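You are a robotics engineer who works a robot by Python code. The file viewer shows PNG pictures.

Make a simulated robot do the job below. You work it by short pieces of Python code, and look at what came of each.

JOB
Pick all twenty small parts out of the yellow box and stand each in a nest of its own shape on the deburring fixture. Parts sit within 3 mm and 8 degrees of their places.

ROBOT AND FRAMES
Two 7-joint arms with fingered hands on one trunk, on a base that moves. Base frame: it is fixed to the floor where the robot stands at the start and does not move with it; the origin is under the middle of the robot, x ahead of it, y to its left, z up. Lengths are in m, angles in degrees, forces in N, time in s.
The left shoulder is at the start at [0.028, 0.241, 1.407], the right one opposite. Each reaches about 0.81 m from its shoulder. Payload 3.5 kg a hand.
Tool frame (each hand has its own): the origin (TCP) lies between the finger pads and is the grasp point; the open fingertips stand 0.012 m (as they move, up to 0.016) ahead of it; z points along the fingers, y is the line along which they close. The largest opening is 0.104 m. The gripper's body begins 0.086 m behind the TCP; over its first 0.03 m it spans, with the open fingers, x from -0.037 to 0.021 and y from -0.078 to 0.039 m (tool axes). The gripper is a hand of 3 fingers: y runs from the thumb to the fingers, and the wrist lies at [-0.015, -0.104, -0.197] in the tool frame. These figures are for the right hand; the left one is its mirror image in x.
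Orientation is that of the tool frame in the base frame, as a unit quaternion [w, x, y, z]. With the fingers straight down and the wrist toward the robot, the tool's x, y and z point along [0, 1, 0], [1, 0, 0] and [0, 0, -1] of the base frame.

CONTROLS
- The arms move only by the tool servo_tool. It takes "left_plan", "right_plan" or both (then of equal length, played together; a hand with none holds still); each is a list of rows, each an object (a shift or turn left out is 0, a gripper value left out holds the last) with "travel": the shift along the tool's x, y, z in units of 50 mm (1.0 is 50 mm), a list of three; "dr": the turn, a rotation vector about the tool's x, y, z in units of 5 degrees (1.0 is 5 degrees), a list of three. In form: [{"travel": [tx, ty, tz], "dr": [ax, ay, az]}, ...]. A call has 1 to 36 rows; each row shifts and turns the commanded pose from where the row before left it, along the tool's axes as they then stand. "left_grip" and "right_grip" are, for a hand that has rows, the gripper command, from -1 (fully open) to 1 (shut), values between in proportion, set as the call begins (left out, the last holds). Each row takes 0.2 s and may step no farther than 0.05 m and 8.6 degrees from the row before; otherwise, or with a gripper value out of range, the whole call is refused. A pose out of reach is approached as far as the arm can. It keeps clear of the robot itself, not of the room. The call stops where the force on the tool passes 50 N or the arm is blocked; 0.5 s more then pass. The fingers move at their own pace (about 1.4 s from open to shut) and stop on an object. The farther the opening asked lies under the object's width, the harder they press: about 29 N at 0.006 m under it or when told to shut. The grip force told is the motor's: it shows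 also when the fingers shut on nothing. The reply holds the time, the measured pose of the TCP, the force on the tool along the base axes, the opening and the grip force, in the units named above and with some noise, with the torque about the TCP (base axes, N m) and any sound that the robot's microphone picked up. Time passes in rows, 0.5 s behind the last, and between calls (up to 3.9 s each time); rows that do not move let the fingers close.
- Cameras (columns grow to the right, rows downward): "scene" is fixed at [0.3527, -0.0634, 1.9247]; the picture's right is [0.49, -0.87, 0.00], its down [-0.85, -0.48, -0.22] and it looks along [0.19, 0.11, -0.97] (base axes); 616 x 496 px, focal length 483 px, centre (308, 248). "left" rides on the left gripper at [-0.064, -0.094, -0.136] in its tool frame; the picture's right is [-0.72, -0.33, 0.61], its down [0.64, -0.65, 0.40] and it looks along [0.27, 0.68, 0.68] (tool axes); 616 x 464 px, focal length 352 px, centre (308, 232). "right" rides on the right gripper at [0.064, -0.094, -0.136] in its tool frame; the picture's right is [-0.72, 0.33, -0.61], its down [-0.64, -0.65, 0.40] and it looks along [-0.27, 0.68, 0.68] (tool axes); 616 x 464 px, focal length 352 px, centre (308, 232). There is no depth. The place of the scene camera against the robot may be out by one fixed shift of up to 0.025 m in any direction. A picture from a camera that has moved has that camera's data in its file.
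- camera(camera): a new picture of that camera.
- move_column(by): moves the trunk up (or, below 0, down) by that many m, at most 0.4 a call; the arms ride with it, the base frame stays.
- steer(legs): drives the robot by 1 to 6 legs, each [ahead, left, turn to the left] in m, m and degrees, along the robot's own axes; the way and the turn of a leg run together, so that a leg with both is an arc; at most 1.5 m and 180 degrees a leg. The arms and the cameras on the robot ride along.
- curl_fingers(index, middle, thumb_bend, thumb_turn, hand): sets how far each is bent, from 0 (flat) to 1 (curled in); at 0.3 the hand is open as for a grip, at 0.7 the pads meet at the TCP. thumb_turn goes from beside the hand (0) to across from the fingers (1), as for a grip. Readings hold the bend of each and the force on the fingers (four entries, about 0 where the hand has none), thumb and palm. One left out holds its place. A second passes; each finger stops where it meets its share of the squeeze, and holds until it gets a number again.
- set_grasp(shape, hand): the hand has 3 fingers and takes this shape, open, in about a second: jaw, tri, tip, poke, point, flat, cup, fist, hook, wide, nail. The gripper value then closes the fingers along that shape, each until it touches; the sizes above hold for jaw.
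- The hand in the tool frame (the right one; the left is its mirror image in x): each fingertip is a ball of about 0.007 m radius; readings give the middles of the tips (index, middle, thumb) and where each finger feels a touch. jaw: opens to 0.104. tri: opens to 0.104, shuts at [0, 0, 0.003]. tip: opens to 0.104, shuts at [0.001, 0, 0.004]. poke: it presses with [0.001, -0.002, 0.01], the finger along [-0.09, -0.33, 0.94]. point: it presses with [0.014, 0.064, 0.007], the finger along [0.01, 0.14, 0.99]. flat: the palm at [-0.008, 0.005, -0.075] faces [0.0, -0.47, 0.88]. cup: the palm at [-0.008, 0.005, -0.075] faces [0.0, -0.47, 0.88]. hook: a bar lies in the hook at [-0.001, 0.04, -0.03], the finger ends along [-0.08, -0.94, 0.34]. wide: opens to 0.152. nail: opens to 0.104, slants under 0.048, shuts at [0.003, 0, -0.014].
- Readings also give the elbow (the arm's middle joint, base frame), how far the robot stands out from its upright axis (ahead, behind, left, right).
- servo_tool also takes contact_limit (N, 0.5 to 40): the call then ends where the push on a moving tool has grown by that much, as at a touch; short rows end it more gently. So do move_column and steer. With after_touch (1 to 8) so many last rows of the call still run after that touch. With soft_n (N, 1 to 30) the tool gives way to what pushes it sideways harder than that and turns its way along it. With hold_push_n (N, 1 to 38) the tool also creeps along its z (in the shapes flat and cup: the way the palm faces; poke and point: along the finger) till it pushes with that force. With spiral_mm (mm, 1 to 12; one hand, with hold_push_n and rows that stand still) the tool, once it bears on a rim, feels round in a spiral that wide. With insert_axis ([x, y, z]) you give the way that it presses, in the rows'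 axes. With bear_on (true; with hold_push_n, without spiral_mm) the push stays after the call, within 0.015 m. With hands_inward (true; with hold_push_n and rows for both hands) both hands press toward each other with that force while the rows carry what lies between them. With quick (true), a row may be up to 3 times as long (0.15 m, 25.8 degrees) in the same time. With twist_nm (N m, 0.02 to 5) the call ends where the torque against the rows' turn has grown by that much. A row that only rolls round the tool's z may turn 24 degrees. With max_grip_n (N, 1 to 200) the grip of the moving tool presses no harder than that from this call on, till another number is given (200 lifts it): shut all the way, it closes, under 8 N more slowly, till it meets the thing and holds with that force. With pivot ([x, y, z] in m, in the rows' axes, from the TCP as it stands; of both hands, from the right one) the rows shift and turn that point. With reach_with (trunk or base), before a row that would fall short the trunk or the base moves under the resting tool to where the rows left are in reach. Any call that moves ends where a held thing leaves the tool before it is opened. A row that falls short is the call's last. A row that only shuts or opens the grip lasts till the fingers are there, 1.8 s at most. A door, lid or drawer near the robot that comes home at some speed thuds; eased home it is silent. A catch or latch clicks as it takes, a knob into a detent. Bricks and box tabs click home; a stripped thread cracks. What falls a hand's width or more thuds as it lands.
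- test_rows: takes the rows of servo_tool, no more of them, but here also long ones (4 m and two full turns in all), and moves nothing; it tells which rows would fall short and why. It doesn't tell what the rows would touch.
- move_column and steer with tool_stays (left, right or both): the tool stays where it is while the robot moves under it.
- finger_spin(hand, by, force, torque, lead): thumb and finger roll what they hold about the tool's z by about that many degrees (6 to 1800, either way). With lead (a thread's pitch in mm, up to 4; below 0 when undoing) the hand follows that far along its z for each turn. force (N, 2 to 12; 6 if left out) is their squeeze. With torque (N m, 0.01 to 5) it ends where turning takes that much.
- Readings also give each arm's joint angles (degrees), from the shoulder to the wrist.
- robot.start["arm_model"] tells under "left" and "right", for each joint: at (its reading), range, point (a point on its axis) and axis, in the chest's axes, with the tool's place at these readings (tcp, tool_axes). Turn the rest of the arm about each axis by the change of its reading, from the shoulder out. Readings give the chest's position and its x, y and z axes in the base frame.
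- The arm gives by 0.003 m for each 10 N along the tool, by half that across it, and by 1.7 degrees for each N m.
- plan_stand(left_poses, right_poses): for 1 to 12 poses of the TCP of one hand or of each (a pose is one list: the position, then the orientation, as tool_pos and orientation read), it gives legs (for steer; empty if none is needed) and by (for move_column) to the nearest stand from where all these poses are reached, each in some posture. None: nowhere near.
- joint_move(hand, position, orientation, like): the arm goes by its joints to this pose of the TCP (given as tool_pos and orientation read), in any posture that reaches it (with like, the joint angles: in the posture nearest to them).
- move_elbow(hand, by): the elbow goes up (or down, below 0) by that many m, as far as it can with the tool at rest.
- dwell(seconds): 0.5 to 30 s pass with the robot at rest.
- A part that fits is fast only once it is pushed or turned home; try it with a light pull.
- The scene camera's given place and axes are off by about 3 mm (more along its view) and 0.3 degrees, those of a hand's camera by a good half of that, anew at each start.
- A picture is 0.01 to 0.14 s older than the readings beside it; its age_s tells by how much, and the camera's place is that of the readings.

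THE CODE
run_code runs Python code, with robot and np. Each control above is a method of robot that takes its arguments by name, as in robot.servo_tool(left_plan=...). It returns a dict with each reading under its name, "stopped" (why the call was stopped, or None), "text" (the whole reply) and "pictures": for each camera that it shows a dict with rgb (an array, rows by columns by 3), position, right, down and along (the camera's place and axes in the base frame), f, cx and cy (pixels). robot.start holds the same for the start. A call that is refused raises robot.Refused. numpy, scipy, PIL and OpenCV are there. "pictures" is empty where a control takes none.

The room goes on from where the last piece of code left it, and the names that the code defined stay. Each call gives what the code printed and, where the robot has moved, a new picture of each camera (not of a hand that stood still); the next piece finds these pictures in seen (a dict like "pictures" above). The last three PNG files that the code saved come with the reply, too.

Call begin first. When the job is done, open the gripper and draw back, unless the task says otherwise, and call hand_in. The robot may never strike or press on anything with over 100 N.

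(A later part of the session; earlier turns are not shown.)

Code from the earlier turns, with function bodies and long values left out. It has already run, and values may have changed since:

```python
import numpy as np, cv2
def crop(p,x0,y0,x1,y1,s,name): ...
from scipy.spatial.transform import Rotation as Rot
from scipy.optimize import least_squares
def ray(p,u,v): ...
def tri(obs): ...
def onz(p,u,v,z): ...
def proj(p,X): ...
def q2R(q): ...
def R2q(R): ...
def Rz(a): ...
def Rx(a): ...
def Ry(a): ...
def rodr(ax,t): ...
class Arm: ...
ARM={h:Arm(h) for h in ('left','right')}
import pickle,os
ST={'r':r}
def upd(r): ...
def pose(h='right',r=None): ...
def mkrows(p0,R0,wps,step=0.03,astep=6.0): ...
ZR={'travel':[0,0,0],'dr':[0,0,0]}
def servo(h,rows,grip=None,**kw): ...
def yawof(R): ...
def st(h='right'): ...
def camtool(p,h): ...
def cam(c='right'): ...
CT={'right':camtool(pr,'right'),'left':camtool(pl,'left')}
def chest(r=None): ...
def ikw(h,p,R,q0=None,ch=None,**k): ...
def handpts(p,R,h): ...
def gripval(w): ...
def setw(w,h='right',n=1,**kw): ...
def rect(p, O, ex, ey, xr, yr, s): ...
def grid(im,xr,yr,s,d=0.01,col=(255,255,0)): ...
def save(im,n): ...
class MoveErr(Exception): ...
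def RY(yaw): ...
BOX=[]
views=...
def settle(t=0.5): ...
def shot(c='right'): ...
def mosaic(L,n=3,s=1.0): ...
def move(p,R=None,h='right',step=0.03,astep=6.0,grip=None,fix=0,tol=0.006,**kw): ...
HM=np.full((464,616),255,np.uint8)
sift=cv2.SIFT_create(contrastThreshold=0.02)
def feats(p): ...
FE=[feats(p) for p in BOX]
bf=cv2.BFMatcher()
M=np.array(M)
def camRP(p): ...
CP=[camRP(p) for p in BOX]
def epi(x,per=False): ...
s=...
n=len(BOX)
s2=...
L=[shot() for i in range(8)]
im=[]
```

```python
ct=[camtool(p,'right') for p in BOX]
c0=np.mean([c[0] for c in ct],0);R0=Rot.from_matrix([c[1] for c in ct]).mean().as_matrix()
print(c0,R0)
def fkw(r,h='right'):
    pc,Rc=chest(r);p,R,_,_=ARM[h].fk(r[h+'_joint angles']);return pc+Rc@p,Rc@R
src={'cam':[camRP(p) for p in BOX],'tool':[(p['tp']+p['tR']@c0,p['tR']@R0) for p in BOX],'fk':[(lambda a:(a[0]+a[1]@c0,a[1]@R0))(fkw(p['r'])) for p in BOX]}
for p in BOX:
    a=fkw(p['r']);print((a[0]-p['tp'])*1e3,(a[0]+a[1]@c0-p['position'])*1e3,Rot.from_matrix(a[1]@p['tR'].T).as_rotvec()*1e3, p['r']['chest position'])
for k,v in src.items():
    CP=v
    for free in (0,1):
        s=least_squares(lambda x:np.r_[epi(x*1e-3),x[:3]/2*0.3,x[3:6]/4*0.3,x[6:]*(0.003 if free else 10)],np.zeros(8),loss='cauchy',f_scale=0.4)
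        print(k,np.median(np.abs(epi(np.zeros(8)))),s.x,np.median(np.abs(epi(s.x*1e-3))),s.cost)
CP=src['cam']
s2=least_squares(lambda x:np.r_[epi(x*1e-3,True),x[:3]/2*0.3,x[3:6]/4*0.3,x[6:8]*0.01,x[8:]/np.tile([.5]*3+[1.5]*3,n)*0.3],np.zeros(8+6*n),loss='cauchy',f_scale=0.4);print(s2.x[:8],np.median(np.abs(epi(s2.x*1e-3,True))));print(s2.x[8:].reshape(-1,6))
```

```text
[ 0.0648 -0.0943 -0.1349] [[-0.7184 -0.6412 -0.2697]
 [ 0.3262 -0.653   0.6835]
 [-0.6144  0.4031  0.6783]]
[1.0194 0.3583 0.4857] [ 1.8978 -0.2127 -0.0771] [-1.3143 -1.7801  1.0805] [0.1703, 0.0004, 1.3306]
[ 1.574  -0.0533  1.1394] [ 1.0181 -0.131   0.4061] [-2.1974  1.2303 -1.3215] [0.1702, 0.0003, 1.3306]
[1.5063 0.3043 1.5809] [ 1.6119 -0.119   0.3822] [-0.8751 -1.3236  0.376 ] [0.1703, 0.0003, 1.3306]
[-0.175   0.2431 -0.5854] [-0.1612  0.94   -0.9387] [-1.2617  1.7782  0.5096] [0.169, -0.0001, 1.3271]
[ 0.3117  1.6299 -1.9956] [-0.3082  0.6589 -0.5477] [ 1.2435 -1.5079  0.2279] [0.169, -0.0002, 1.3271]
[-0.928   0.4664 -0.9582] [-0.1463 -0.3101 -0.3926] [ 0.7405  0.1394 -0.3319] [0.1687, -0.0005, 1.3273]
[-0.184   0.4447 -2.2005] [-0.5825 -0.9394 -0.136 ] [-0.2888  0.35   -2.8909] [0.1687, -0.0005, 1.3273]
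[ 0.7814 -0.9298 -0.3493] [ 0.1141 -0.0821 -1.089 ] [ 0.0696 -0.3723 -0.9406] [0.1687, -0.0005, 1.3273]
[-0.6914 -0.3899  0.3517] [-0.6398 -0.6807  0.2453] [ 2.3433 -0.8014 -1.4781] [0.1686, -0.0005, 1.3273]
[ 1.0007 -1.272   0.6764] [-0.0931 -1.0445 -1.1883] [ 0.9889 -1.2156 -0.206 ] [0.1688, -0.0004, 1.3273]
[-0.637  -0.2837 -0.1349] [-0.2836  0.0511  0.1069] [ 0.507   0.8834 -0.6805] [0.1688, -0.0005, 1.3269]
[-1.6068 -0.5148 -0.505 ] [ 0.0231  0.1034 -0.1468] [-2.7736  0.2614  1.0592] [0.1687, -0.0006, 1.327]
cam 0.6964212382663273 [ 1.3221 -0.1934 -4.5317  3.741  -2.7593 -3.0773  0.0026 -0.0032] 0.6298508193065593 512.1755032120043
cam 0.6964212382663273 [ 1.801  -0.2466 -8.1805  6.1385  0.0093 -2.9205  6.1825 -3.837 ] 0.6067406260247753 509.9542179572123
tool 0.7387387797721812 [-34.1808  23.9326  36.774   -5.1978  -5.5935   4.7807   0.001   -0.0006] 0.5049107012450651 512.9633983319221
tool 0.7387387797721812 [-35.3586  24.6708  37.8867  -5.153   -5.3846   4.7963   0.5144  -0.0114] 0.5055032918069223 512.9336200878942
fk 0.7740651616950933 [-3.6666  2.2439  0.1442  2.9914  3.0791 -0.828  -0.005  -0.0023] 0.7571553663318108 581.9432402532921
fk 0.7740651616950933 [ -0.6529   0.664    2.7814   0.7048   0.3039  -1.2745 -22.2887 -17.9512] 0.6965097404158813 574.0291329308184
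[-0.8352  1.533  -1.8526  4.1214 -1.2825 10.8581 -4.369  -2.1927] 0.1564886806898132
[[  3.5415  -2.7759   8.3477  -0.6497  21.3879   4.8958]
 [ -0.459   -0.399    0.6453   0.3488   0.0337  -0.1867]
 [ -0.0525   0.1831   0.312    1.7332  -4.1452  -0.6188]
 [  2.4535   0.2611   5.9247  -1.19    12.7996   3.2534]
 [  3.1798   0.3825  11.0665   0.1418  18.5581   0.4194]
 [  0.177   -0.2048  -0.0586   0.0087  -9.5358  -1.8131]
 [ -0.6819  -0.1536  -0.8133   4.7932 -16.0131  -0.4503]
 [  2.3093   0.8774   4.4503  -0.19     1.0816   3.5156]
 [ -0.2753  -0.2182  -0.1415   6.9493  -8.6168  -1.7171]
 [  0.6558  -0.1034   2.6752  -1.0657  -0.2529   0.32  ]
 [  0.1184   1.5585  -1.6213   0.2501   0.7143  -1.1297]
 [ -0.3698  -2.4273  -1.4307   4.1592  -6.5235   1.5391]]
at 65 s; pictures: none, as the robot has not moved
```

```python
move([0.58,-0.2,1.06],RY(20))
ims=[]
for p,R in (([0.55,0.6,1.12],RY(50)),([0.35,0.72,1.15],RY(90))):
    print(ikw('left',p,R))
    move(p,R,'left');ims.append(shot('left'));st('left')
save(mosaic(ims,2),'a.png')
```

```text
(array([ 27.8239,  99.5272, -34.3848, 103.4851,  61.1642, -62.4409,  70.2004]), np.float64(7.464692665400681e-07))
left t 70.4 p [0.551  0.5998 1.1209] yaw 50.2 z [-0.001   0.0089 -1.    ] F [0.9, -0.7, -0.4] w 0.1035 gf 0.0 q [29.0, 99.2, -35.0, 103.7, 60.6, -63.3, 70.2] base [0.1502, 0.0002, -0.1]
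(array([ 42.8675, 125.0054, -65.7316, 103.7875,  71.594 , -59.2353,  89.5979]), np.float64(2.5178462615435693e-05))
left t 73.0 p [0.3483 0.7212 1.15  ] yaw 89.9 z [-0.    -0.002 -1.   ] F [-0.4, 0.6, 0.7] w 0.1035 gf 0.1 q [36.6, 127.0, -64.6, 103.8, 74.1, -54.4, 90.9] base [0.1502, 0.0002, -0.1]
at 73 s; pictures: scene, right, left, a.png
```

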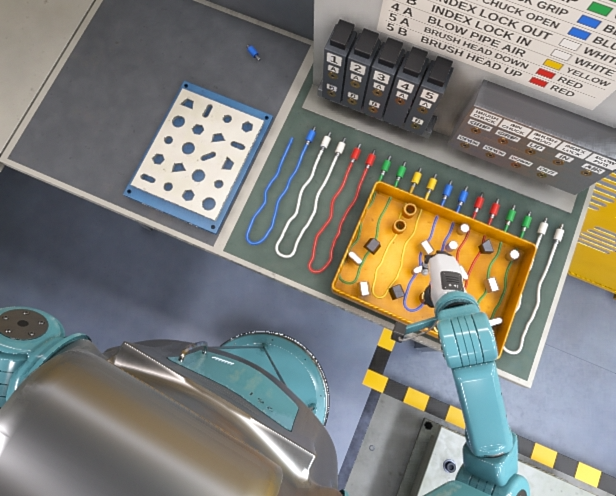

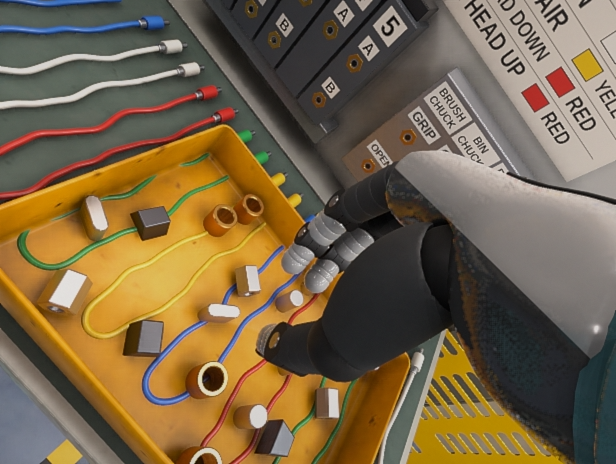

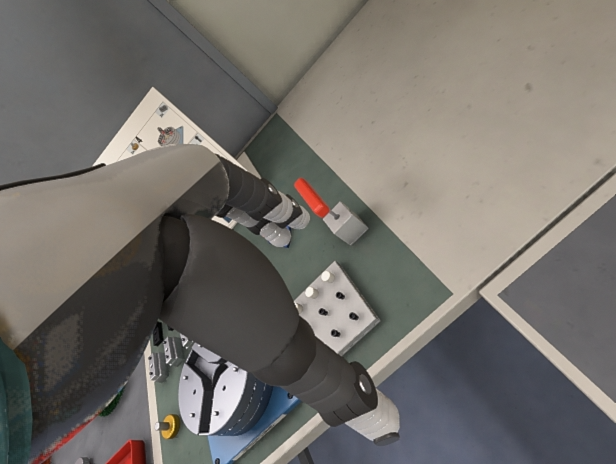

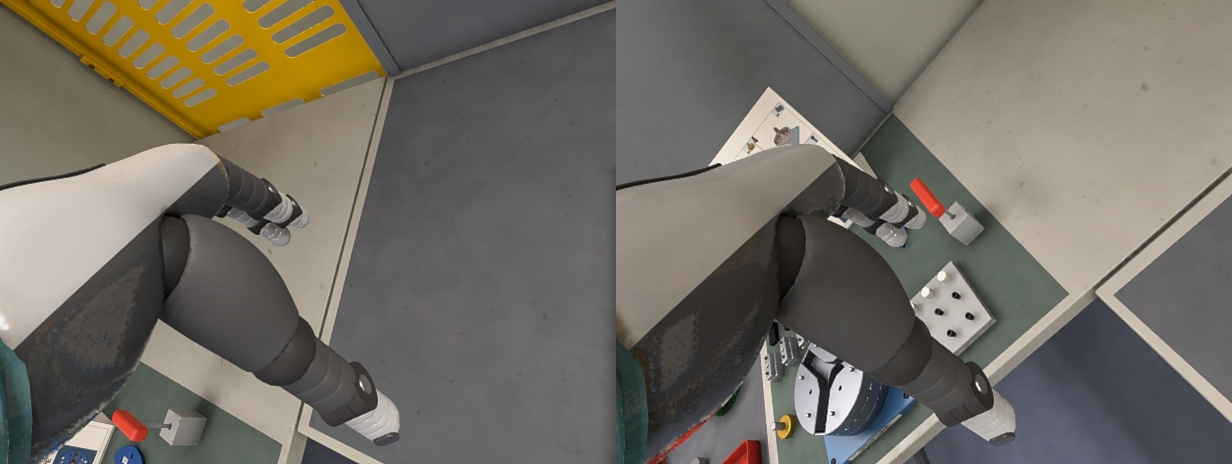

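```python
pl=ims[1]
for nm,(u,v,z) in dict(corner=(478,291,0.86),edge=(270,460,0.86),far=(275,112,0.86),chuck=(215,390,0.96),handle=(310,195,0.95),leg=(303,455,0.5),card=(153,88,1.0)).items():print(nm,onz(pl,u,v,z))
pcN,RcN=chest();bx=ST['r']['robot x, y, heading']
def chest_at(x,y,hd,dz=0):
    R=Rz(hd-bx[2]);return np.array([x,y,0])+R@(pcN-[bx[0],bx[1],0])+[0,0,dz],R@RcN
def margin(h,q): 
    r=ARM[h].rng;return np.minimum(q-r[:,0],r[:,1]-q).min()
def evalstand(st_,pts,yaws,z=0.885):
    ch=chest_at(*st_);out=[]
    for p in pts:
        row=''
        q=np.array([30,40,-25,95,45,-70,0.])
        res={}
        for seq in ([y for y in yaws if y>=30],[y for y in yaws if y<30][::-1]):
            qq=q
            for y in seq:
                qq,e=ikw('right',[p[0],p[1],z],RY(y),qq,ch,it=30)
                res[y]='.' if e>1e-3 else ('#' if margin('right',qq)>10 and qq[3]>20 else 'o')
        out.append(''.join(res[y] for y in yaws))
    return out
yaws=list(range(-90,181,15));print(yaws)
bp=[(0.54,-0.35),(0.76,-0.35),(0.52,-0.07),(0.75,-0.1),(0.65,-0.22)]
fp=[(0.52,0.29),(0.76,0.31),(0.5,0.45),(0.74,0.48),(0.63,0.38)]
for s_ in [(0.15,0,0),(0.15,0,30),(0.15,-0.03,45),(0.2,0,20)]:print(s_,evalstand(s_,bp,yaws))
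for s_ in [(0.15,0.45,0),(0.15,0.45,30),(0.13,0.42,45),(0.13,0.4,60),(0.15,0.3,60)]:print(s_,evalstand(s_,fp,yaws))
```

```text
corner [0.4014 0.794  0.86  ]
edge [0.044  0.7683 0.86  ]
far [0.3113 1.4427 0.86  ]
chuck [0.067  0.8462 0.96  ]
handle [0.3104 1.016  0.95  ]
leg [-0.1651  0.8561  0.5   ]
card [0.0419 1.8862 1.    ]
[-90, -75, -60, -45, -30, -15, 0, 15, 30, 45, 60, 75, 90, 105, 120, 135, 150, 165, 180]
(0.15, 0, 0) ['###################', '.o#######..........', '.oo################', '...########........', '##############o....']
(0.15, 0, 30) ['###################', '############.......', '.oo################', '###############o...', '###################']
(0.15, -0.03, 45) ['###################', '#############o.....', '.oo##oooooo########', '###################', '###################']
(0.2, 0, 20) ['###################', '#############......', '.oo################', 'o###############...', 'o##################']
(0.15, 0.45, 0) ['oo#################', '...#######.........', '..oo###############', '.....o####.........', '#o#############....']
(0.15, 0.45, 30) ['oo##ooooo##########', '###############....', '..oo###############', 'o##############....', 'oo#################']
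(0.13, 0.42, 45) ['oo#oooooo##########', '################o..', '..oo###############', '################...', 'oo#################']
(0.13, 0.4, 60) ['oooooooooo#########', '###################', '..oo##oooooo#######', '###################', 'oo#################']
(0.15, 0.3, 60) ['..o#oooooooo#######', '###################', '...oo##############', '#################..', 'ooo################']
at 73 s; pictures: none, as the robot has not moved
```

```python
pc,Rc=chest()
ql=np.array([15,25,-15,115,10,-35,0.])
p,R,P,A=ARM['left'].fk(ql);pL=pc+Rc@p;RL=Rc@R;print(pL,RL,pc+Rc@P[3])
move([0.55,0.55,1.17],RY(40),'left')
r=upd(robot.joint_move(hand='left',position=pL.tolist(),orientation=R2q(RL),like=ql.tolist()));st('left');print(r['left_elbow'],r['stands out'])
move([0.55,-0.3,1.06],RY(0));st()
```

```text
[0.7201 0.2033 1.1076] [[ 0.2661  0.5902  0.7621]
 [ 0.9114 -0.4116  0.0005]
 [ 0.3139  0.6945 -0.6474]] [0.2737 0.3607 1.0613]
left t 78.0 p [0.7204 0.2032 1.1077] yaw -34.8 z [ 0.7619  0.0021 -0.6477] F [-0.3, 0.6, -0.8] w 0.1035 gf 0.0 q [20.9, 37.7, -28.1, 115.2, -3.5, -34.5, 26.2] base [0.1502, 0.0002, -0.1]
[0.288, 0.4144, 1.0984] [0.622, 0.24, 0.49, 0.493]
right t 79.4 p [ 0.5515 -0.3013  1.0605] yaw 0.2 z [-0.0028 -0.     -1.    ] F [0.3, 0.2, 0.2] w 0.0293 gf 0.1 q [11.6, 50.0, -7.7, 134.9, 37.3, -90.1, 36.8] base [0.1503, 0.0002, -0.1]
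at 79 s; pictures: scene, right, left
```

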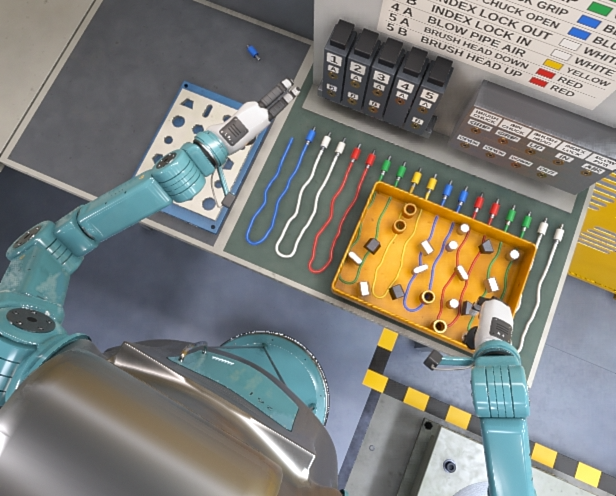

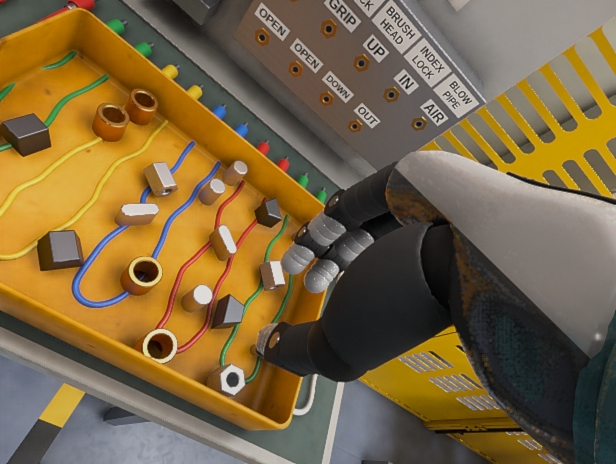

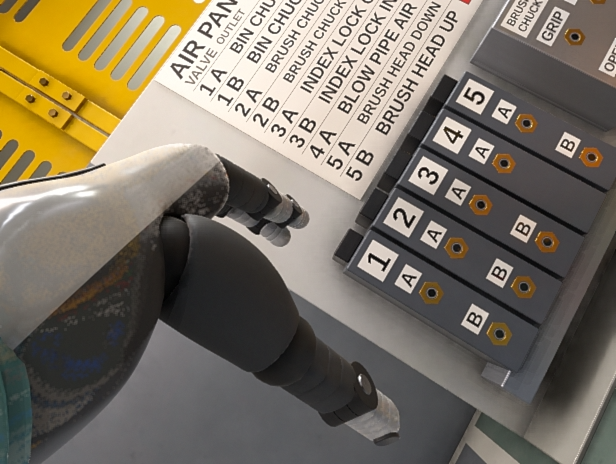

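```python
p,R=pose('left')
move([0.67,0.22,1.21],R,'left')
r=upd(robot.move_elbow(hand='left',by=0.08));st('left');print(r['left_elbow'])
def drive(x,y,hd,tol=0.006,**kw):
    for k in range(3):
        b=ST['r']['robot x, y, heading']
        d=Rz(-b[2])@np.array([x-b[0],y-b[1],0]);dh=hd-b[2]
        if np.linalg.norm(d)<tol and abs(dh)<1.0:break
        legs=[]
        if np.linalg.norm(d)>=tol:legs.append([float(d[0]),float(d[1]),0.])
        if abs(dh)>=1.0:legs.append([0.,0.,float(dh)])
        r=upd(robot.steer(legs=legs,**kw))
        if r['stopped']:raise MoveErr(r['stopped'])
    return ST['r']
drive(0.15,0.0,45);st()
move([0.63,-0.05,1.06],RY(30))
drive(0.13,0.25,45);st();st('left')
```

```text
left t 81.9 p [0.6696 0.2182 1.2109] yaw -34.6 z [ 0.7613  0.0003 -0.6484] F [0.0, -0.8, -0.5] w 0.1035 gf 0.1 q [45.2, 64.0, -48.4, 134.2, 1.4, -49.7, 52.2] base [0.1502, 0.0002, -0.1]
[0.3036, 0.4996, 1.2235]
right t 84.2 p [0.6449 0.0707 1.061 ] yaw 45.2 z [ 0.0029 -0.0034 -1.    ] F [-0.3, 0.2, -0.2] w 0.0293 gf 0.1 q [11.8, 49.9, -7.9, 134.9, 37.3, -90.3, 36.7] base [0.1483, 0.0009, 45.4]
Traceback (most recent call last):
  File "code21", line 17, in <module>
    move([0.63,-0.05,1.06],RY(30))
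    ~~~~^^^^^^^^^^^^^^^^^^^^^^^^^^
  File "code14", line 22, in move
    if e>tol or a>2: raise MoveErr('move err %.1f mm %.1f deg %s'%(e*1e3,a,r[h+'_joint angles']))
                     ^^^^^^^^^^^^^^^^^^^^^^^^^^^^^^^^^^^^^^^^^^^^^^^^^^^^^^^^^^^^^^^^^^^^^^^^^^^^
MoveErr: move err 48.3 mm 5.7 deg [-12.3, 52.9, 14.0, 143.8, 37.6, -88.6, 41.8]
at 85 s; pictures: scene, right, left
```

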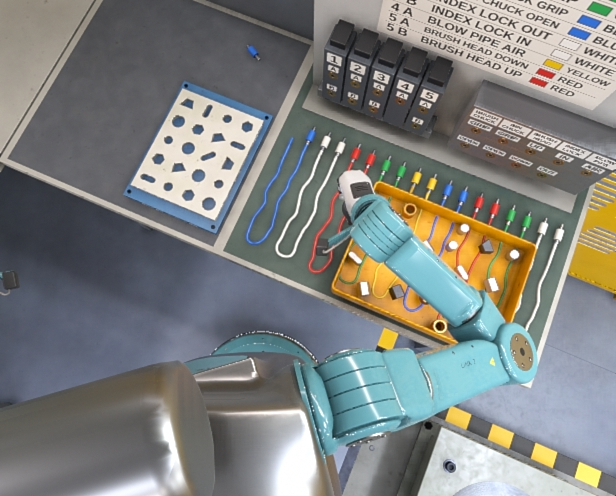

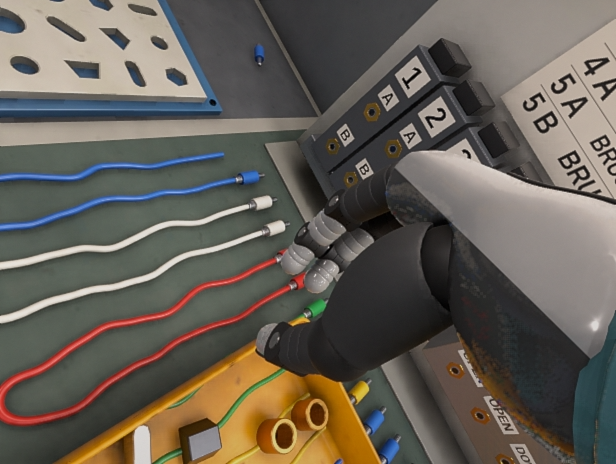

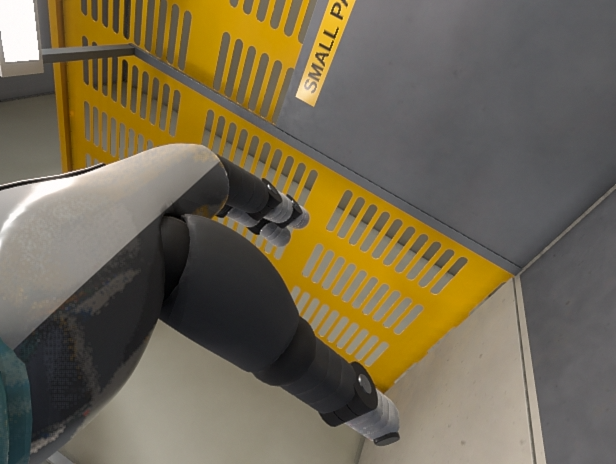

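```python
for s_ in [(0.15,-0.02,45,0.05),(0.15,-0.02,35,0.05)]:print(s_,evalstand(s_,bp,yaws))
for s_ in [(0.13,0.42,45,0.05),(0.14,0.42,35,0.05)]:print(s_,evalstand(s_,fp,yaws))
r=upd(robot.move_column(by=0.05));print(r['chest position'],r['chest axes'])
move([0.64,0.0,1.02],RY(35));st()
drive(0.13,0.25,45);st();st('left')
```

```text
(0.15, -0.02, 45, 0.05) ['###################', '############.......', 'oo#################', '#################..', '###################']
(0.15, -0.02, 35, 0.05) ['###################', '############.......', 'oo#################', '###############....', '###################']
(0.13, 0.42, 45, 0.05) ['o##################', '###############....', '.oo################', 'o##############....', 'o##################']
(0.14, 0.42, 35, 0.05) ['o##################', '##############.....', '.oo################', '..############.....', 'o##################']
[0.1597, 0.0074, 1.3762] [[0.7064, 0.7071, -0.0318], [-0.7074, 0.7068, 0.0], [0.0225, 0.0225, 0.9995]]
right t 87.6 p [ 0.6365 -0.0008  1.0188] yaw 35.2 z [-0.0036 -0.0026 -1.    ] F [-0.2, -0.4, 0.7] w 0.0293 gf 0.0 q [-17.3, 41.9, 4.7, 134.0, 22.2, -76.7, 35.1] base [0.1483, 0.0009, 45.4]
right t 90.9 p [0.6133 0.2459 1.0186] yaw 35.3 z [-0.0045 -0.0044 -1.    ] F [0.7, 0.2, 0.7] w 0.0293 gf 0.1 q [-17.3, 42.0, 4.8, 134.1, 22.3, -76.7, 35.1] base [0.1264, 0.247, 45.2]
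left t 90.9 p [0.3385 0.7663 1.2611] yaw 10.6 z [ 0.5356  0.5398 -0.6495] F [0.0, 0.2, 0.2] w 0.1035 gf 0.0 q [28.3, 51.5, -27.1, 132.5, 9.5, -50.5, 31.3] base [0.1264, 0.247, 45.2]
at 91 s; pictures: scene, right, left
```

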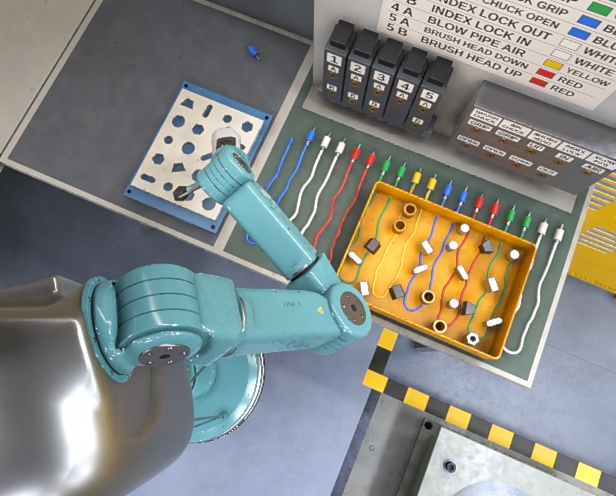

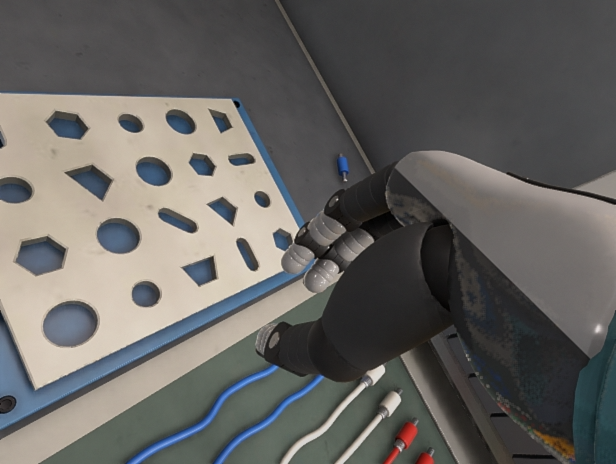

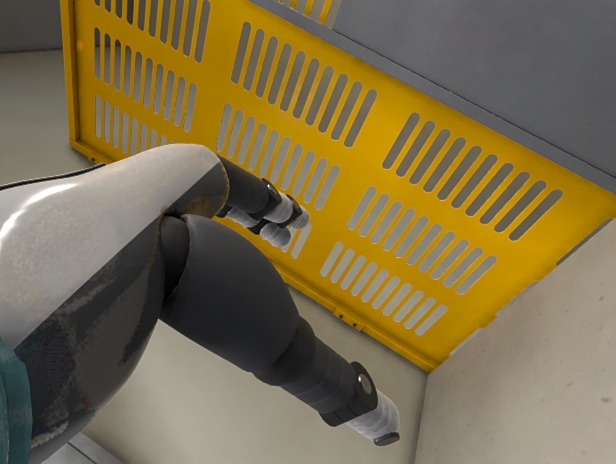

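```python
drive(0.13,0.40,45);st()
FIX=[]
views=[((0.64,0.3,1.02),20,0,0),((0.68,0.28,0.97),20,0,0),((0.72,0.3,0.96),45,0,0),((0.64,0.33,0.96),50,0,0),((0.64,0.40,0.96),75,0,0),((0.72,0.40,0.98),80,0,0),
((0.68,0.42,1.02),60,-20,0),((0.68,0.38,1.0),25,-20,15),((0.7,0.36,0.97),-10,0,0),((0.68,0.38,0.99),-45,0,0),((0.6,0.34,0.96),-10,0,0),((0.6,0.28,0.95),25,0,0),((0.62,0.42,0.95),20,0,0)]
def RT(y,rx=0,ry=0): return RY(y)@Rx(rx)@Ry(ry)
for p,y,a,b in views:
    print(p,y,RT(y,-a,b)[:,2],(RT(y,-a,b)@R0)[:,2],ikw('right',p,RT(y,-a,b)))
```

```text
right t 92.6 p [0.6163 0.3983 1.0191] yaw 35.3 z [-0.0028 -0.0053 -1.    ] F [0.3, -0.8, 0.3] w 0.0293 gf 0.0 q [-17.3, 42.0, 4.8, 134.1, 22.3, -76.7, 35.1] base [0.1267, 0.3999, 45.2]
(0.64, 0.3, 1.02) 20 [ 0.  0. -1.] [ 0.7345 -0.0197 -0.6783] (array([-32.2992,  34.0487,  26.2529, 135.0571,  23.6359, -74.6778,  33.2539]), np.float64(4.344532075801982e-05))
(0.68, 0.28, 0.97) 20 [ 0.  0. -1.] [ 0.7345 -0.0197 -0.6783] (array([-30.6622,  35.2299,  24.4339, 120.5264,  25.1968, -62.5933,  28.5601]), np.float64(2.5325065201408724e-05))
(0.72, 0.3, 0.96) 45 [ 0.  0. -1.] [ 0.674   0.2926 -0.6783] (array([-27.0212,  51.3016,  17.8783, 104.3043,  53.0476, -46.8756,   0.7183]), np.float64(1.0972146812072955e-05))
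(0.64, 0.33, 0.96) 50 [ 0.  0. -1.] [ 0.646   0.3502 -0.6783] (array([-32.8954,  42.8574,  18.0404, 119.6051,  42.742 , -51.7332,   3.9569]), np.float64(3.338063843665758e-05))
(0.64, 0.4, 0.96) 75 [ 0.  0. -1.] [ 0.4374  0.5904 -0.6783] (array([-14.0503,  60.6492,  -6.4828, 110.4287,  62.2325, -43.2247, -12.471 ]), np.float64(1.1414445460605508e-06))
(0.72, 0.4, 0.98) 80 [ 0.  0. -1.] [ 0.3843  0.6263 -0.6783] (array([  4.2252,  61.0507, -12.1541,  92.0943,  81.2599, -50.8054, -35.6884]), np.float64(4.818260004973294e-07))
(0.68, 0.42, 1.02) 60 [-0.171  -0.2962 -0.9397] [ 0.4387  0.2205 -0.8711] (array([ 22.5298,  58.5387, -25.2502, 103.6841,  58.2828, -78.6985,  10.1372]), np.float64(5.215378832428745e-05))
(0.68, 0.38, 1.0) 25 [-0.4088  0.095  -0.9077] [ 0.3933  0.0896 -0.915 ] (array([ -3.4581,  52.4516,   3.8155, 106.0489,  54.6589, -76.0324,  37.8028]), np.float64(3.107786356338418e-05))
(0.7, 0.36, 0.97) -10 [ 0.  0. -1.] [ 0.6263 -0.3843 -0.6783] (array([ -4.2601,  27.1358,   3.8508, 114.7896,  -3.6938, -89.1094,  58.4938]), np.float64(1.1555322734374587e-05))
(0.68, 0.38, 0.99) -45 [ 0.  0. -1.] [ 0.2926 -0.674  -0.6783] (array([ 13.3789,  -9.2767,  18.9405, 108.9751, -47.7707, -98.208 ,  56.2621]), np.float64(2.5200503781372263e-05))
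(0.6, 0.34, 0.96) -10 [ 0.  0. -1.] [ 0.6263 -0.3843 -0.6783] (array([-20.6092,  14.5948,   4.9468, 130.9547, -15.6378, -88.6536,  56.4379]), np.float64(5.815361297511612e-05))
(0.6, 0.28, 0.95) 25 [ 0.  0. -1.] [ 0.7335  0.0444 -0.6783] (array([-38.3496,  18.5786,  25.9411, 129.8131,  20.922 , -59.8233,  15.6199]), np.float64(0.00010864869228638906))
(0.62, 0.42, 0.95) 20 [ 0.  0. -1.] [ 0.7345 -0.0197 -0.6783] (array([-11.7652,  30.6757,  -6.8839, 122.5531,   1.4425, -76.0077,  47.3722]), np.float64(4.528518296261782e-06))
at 93 s; pictures: scene, right, left
```

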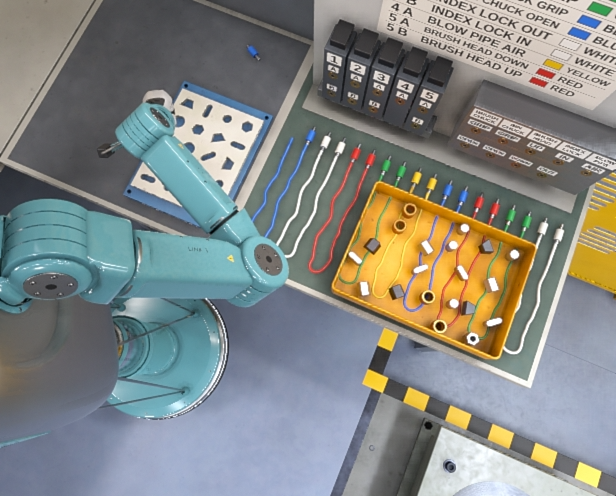

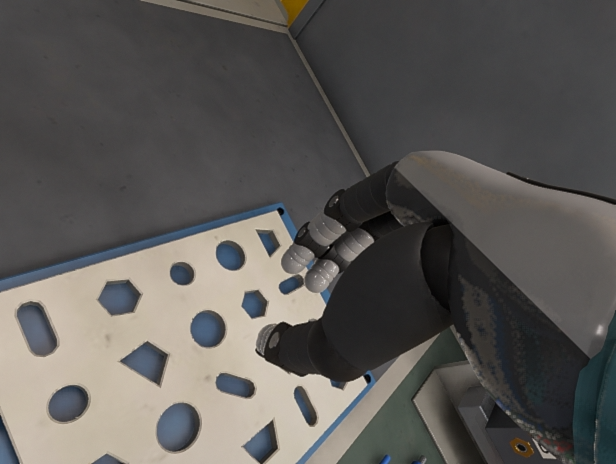

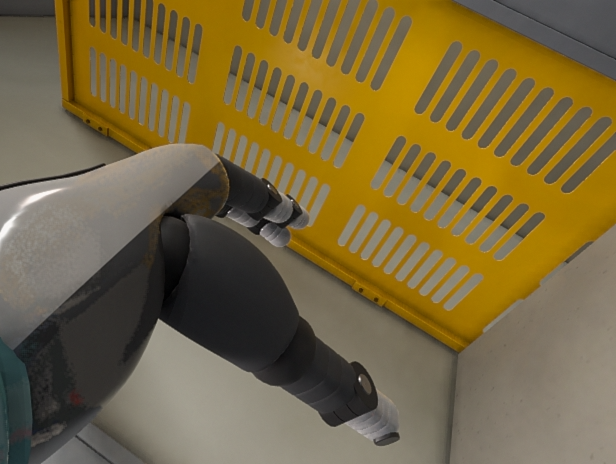

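```python
for p,y,a,b in views:
    try:
        move(p,RT(y,-a,b))
    except MoveErr as e: print(e);break
    FIX.append(shot());st()
pickle.dump(FIX,open('fix.pkl','wb'))
save(mosaic(FIX[:6]),'a.png');save(mosaic(FIX[6:12]),'b.png')
```

```text
right t 94.5 p [0.6407 0.3001 1.0221] yaw 20.0 z [ 0.0028  0.0005 -1.    ] F [-0.4, 0.3, -0.3] w 0.0293 gf 0.1 q [-34.4, 37.9, 25.4, 135.0, 23.8, -72.9, 37.6] base [0.1267, 0.4004, 45.2]
right t 96.2 p [0.6804 0.2796 0.9687] yaw 20.0 z [ 0.0028  0.0005 -1.    ] F [-0.1, 0.1, -0.2] w 0.0293 gf 0.0 q [-32.4, 38.1, 23.1, 120.5, 24.8, -60.8, 32.3] base [0.1267, 0.4004, 45.2]
right t 98.3 p [0.7172 0.2993 0.9601] yaw 45.1 z [-0.0034 -0.0029 -1.    ] F [-0.8, 0.0, 0.0] w 0.0293 gf 0.0 q [-29.5, 55.8, 15.8, 104.6, 53.5, -43.1, 5.2] base [0.1267, 0.4004, 45.2]
right t 99.9 p [0.6404 0.33   0.9595] yaw 50.1 z [-0.0043  0.0058 -1.    ] F [-0.7, -0.5, 0.3] w 0.0293 gf 0.1 q [-35.5, 49.3, 15.5, 119.1, 42.4, -46.5, 10.6] base [0.1267, 0.4004, 45.2]
right t 102.0 p [0.6409 0.4006 0.96  ] yaw 74.8 z [ 0.0015 -0.0042 -1.    ] F [-2.0, 0.7, -0.3] w 0.0293 gf 0.1 q [-13.4, 60.6, -7.0, 110.3, 61.8, -43.7, -12.2] base [0.1267, 0.4004, 45.2]
right t 103.6 p [0.7179 0.4012 0.9803] yaw 80.0 z [-0.002   0.0002 -1.    ] F [-0.2, 0.2, 0.0] w 0.0293 gf 0.1 q [4.4, 60.7, -12.1, 92.3, 80.8, -51.2, -35.3] base [0.1267, 0.4004, 45.2]
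right t 105.8 p [0.6818 0.4189 1.0203] yaw 60.1 z [-0.1662 -0.2942 -0.9412] F [-0.1, 0.2, 0.1] w 0.0293 gf 0.1 q [21.6, 57.7, -23.5, 103.6, 57.6, -79.4, 9.2] base [0.1267, 0.4004, 45.2]
right t 108.4 p [0.679  0.3806 1.0001] yaw 25.0 z [-0.4117  0.0975 -0.9061] F [-0.4, -0.3, 0.9] w 0.0293 gf 0.1 q [-3.4, 62.3, -4.4, 106.0, 60.1, -67.1, 43.8] base [0.1267, 0.4004, 45.2]
right t 111.0 p [0.7011 0.3594 0.9711] yaw -9.8 z [ 0.0039 -0.0046 -1.    ] F [-0.3, 0.1, -0.7] w 0.0293 gf 0.0 q [-1.4, 50.0, -14.8, 114.8, 9.5, -87.9, 82.8] base [0.1267, 0.4004, 45.2]
right t 113.2 p [0.6797 0.3781 0.9893] yaw -45.1 z [ 0.0003  0.0045 -1.    ] F [-0.1, 0.6, 0.8] w 0.0293 gf 0.1 q [24.1, 49.9, -39.5, 109.0, 21.5, -114.7, 122.2] base [0.1267, 0.4004, 45.2]
right t 115.5 p [0.5995 0.342  0.9597] yaw -10.1 z [-0.0005 -0.0056 -1.    ] F [-0.6, 0.7, -0.4] w 0.0293 gf 0.0 q [6.1, 66.6, -48.1, 130.6, 9.5, -93.1, 115.6] base [0.1267, 0.4004, 45.2]
right t 117.7 p [0.6006 0.2785 0.9494] yaw 25.0 z [ 0.0005  0.0045 -1.    ] F [-0.5, 0.2, 0.5] w 0.0293 gf 0.0 q [-7.4, 92.5, -55.3, 129.6, -12.3, -50.4, 117.8] base [0.1267, 0.4004, 45.2]
right t 120.0 p [0.6201 0.4217 0.9509] yaw 20.1 z [-0.0039 -0.0021 -1.    ] F [-0.8, 0.3, 0.1] w 0.0293 gf 0.0 q [13.8, 62.9, -50.0, 122.5, 9.8, -72.7, 87.0] base [0.1267, 0.4004, 45.2]
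at 120 s; pictures: scene, right, a.png, b.png
```

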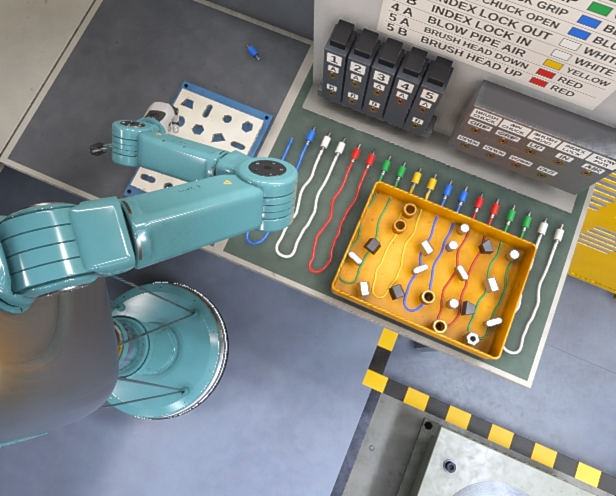

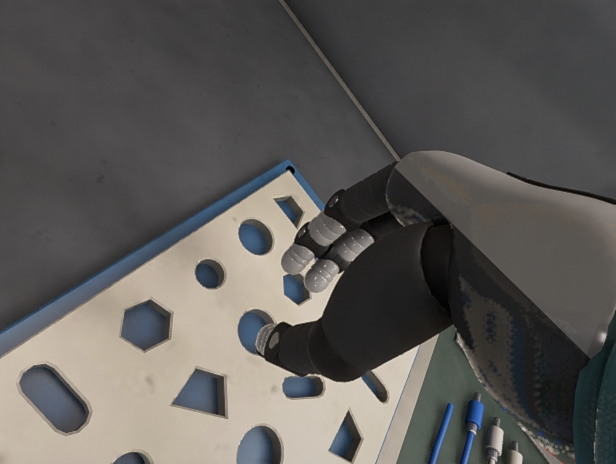

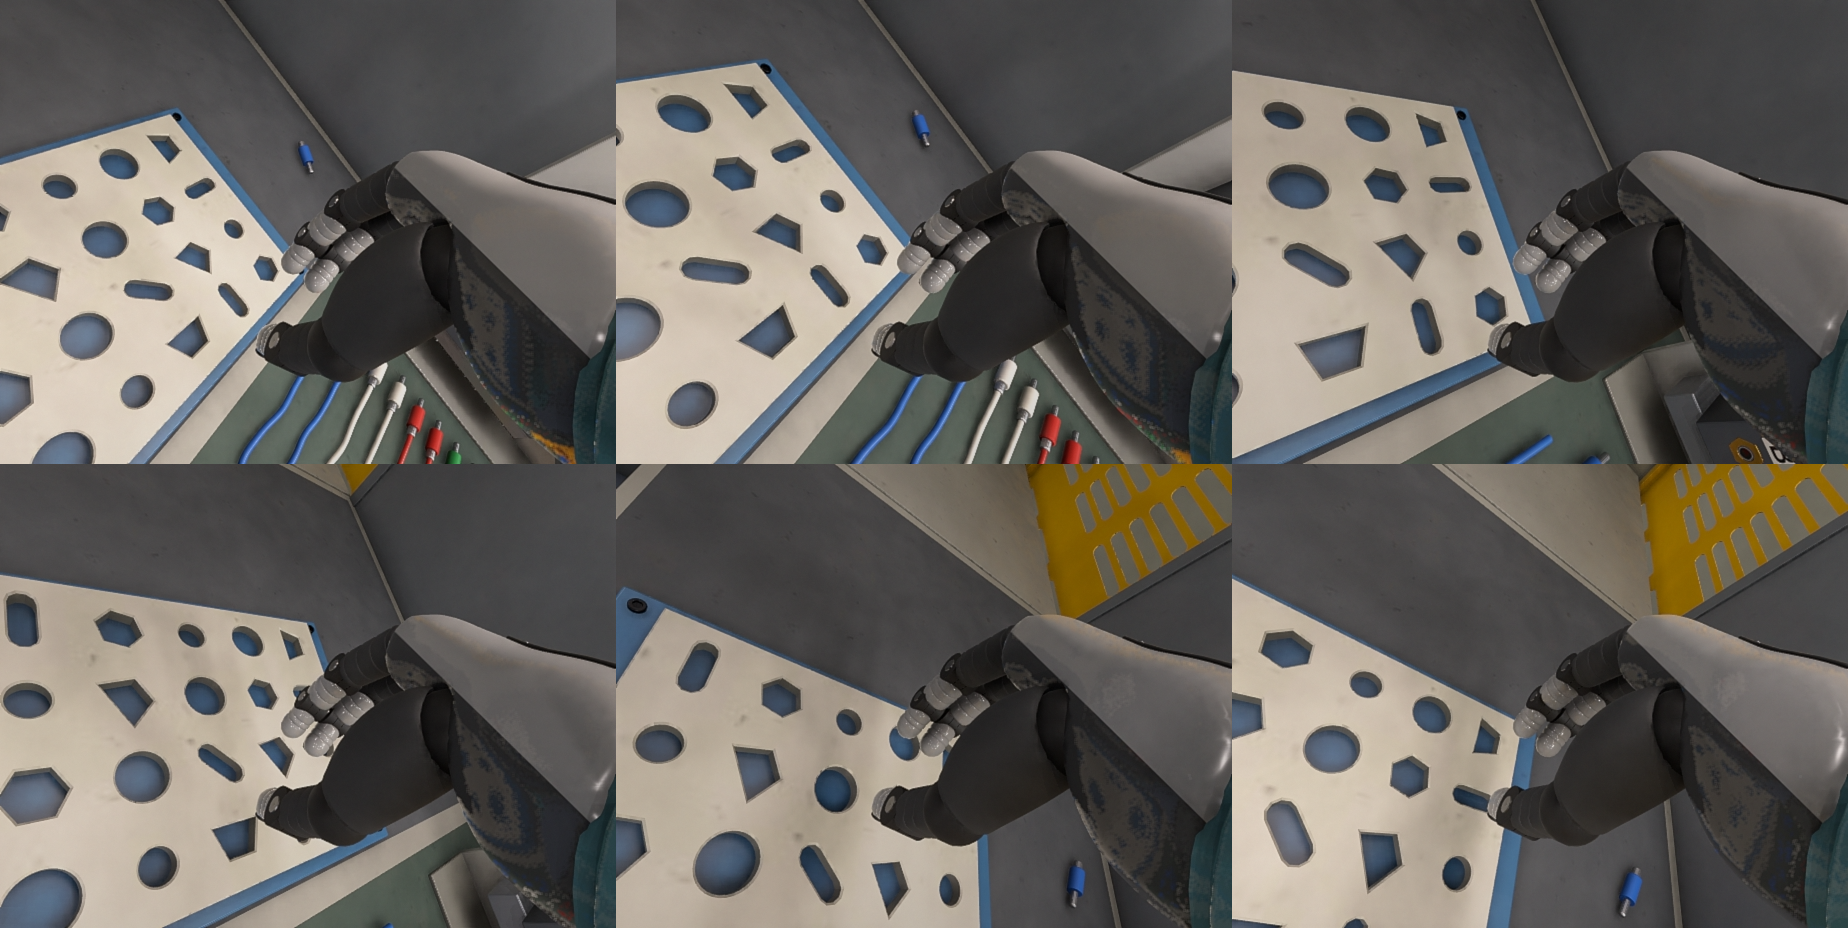

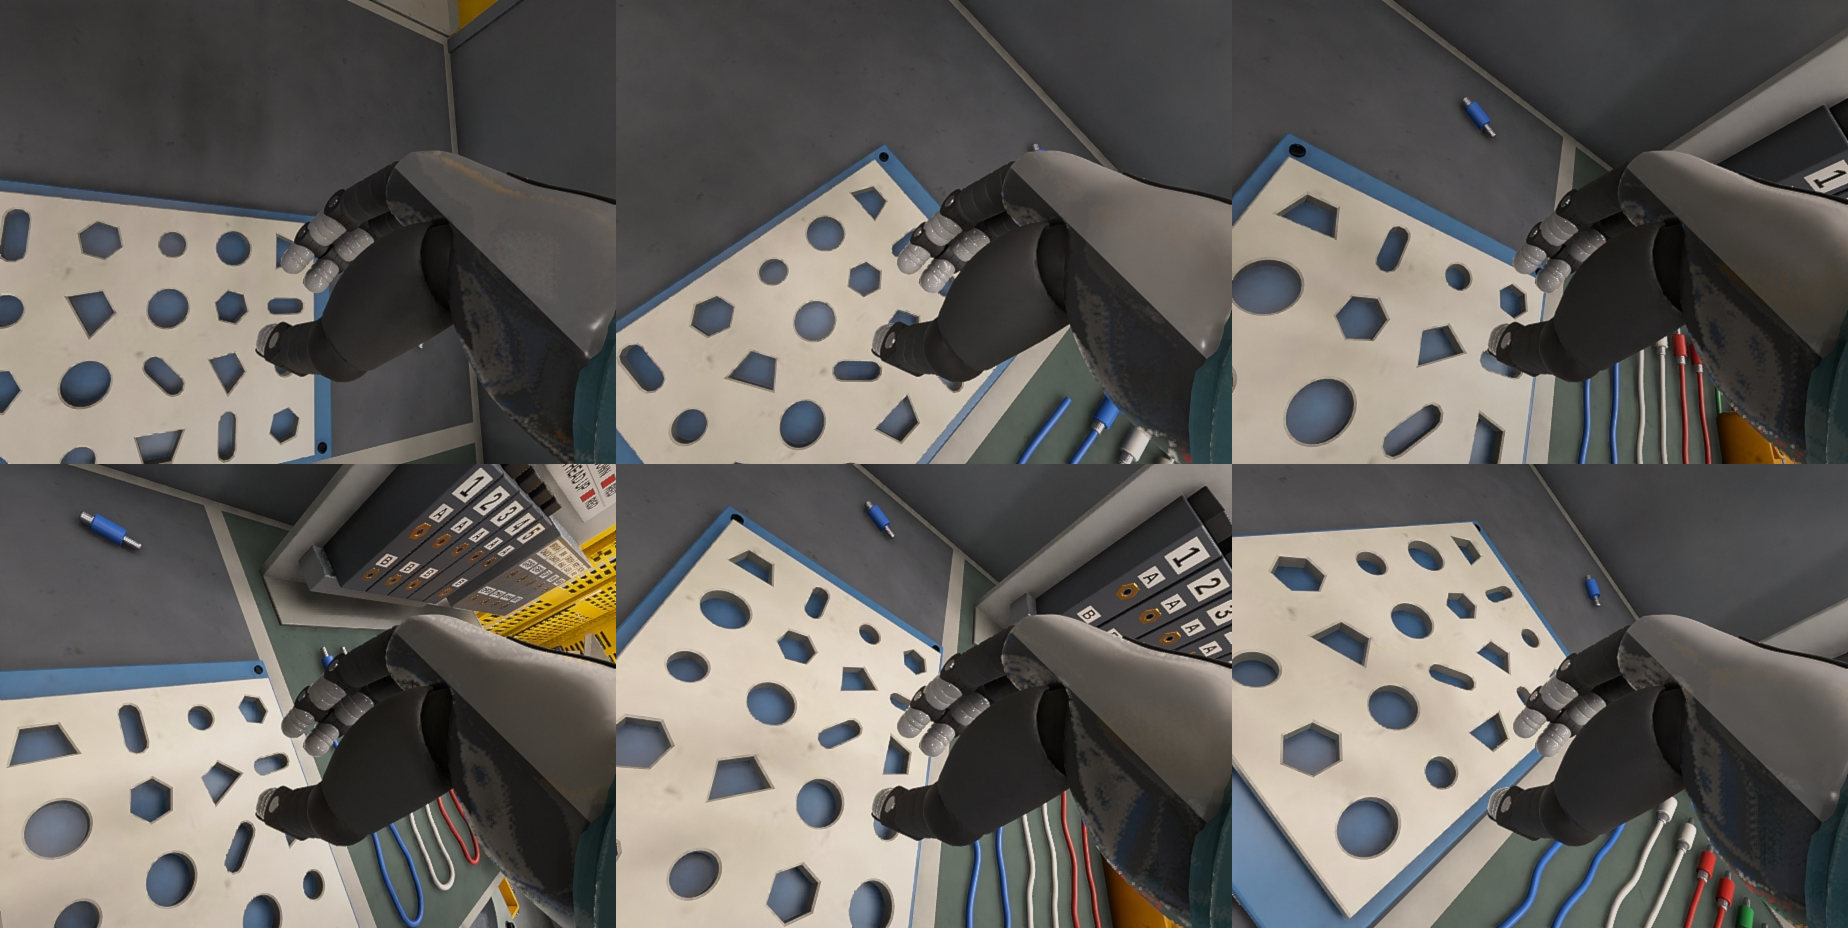

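```python
def rectz(p,z,xr,yr,s):
    # picture: right = -y, down = -x ; returns image and mask
    ys=yr[1]-np.arange(int((yr[1]-yr[0])*1000*s))*0.001/s; xs=xr[1]-np.arange(int((xr[1]-xr[0])*1000*s))*0.001/s
    X=np.stack(np.broadcast_arrays(xs[:,None],ys[None,:],z),-1)
    uv=(proj(p,X)-0.5).astype(np.float32)
    return cv2.remap(np.ascontiguousarray(p['rgb']),uv[...,0],uv[...,1],cv2.INTER_CUBIC),cv2.remap(HM,uv[...,0],uv[...,1],cv2.INTER_NEAREST)>0
xr=(0.46,0.82);yr=(0.22,0.52)
for z in np.arange(0.868,0.9,0.002):
    A=[rectz(p,z,xr,yr,1) for p in FIX]
    B=np.array([np.where(m,(a[...,0]>130)*1.0,np.nan) for a,m in A])
    print(round(z,3),round(np.nanmean(np.nanvar(B[:,40:-40,40:-40],0)),4),end='; ')
z=0.882
A=[rectz(p,z,xr,yr,3) for p in FIX]
med=np.nanmedian(np.array([np.where(m[...,None],a,np.nan) for a,m in A]),0)
save(np.nan_to_num(med).astype(np.uint8),'a.png')
crop(FIX[12],0,280,260,464,5,'b.png')
```

```text
code25:12: RuntimeWarning: Degrees of freedom <= 0 for slice.
  print(round(z,3),round(np.nanmean(np.nanvar(B[:,40:-40,40:-40],0)),4),end='; ')
0.868 0.0321; 0.87 0.0267; 0.872 0.0238; 0.874 0.0252; 0.876 0.0305; 0.878 0.0386; 0.88 0.0474; 0.882 0.0562; 0.884 0.0648; 0.886 0.0735; 0.888 0.0818; 0.89 0.0898; 0.892 0.0971; 0.894 0.1042; 0.896 0.1107; 0.898 0.1162; 0.9 0.1211; code25:15: RuntimeWarning: All-NaN slice encountered
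  med=np.nanmedian(np.array([np.where(m[...,None],a,np.nan) for a,m in A]),0)
at 120 s; pictures: a.png, b.png
```

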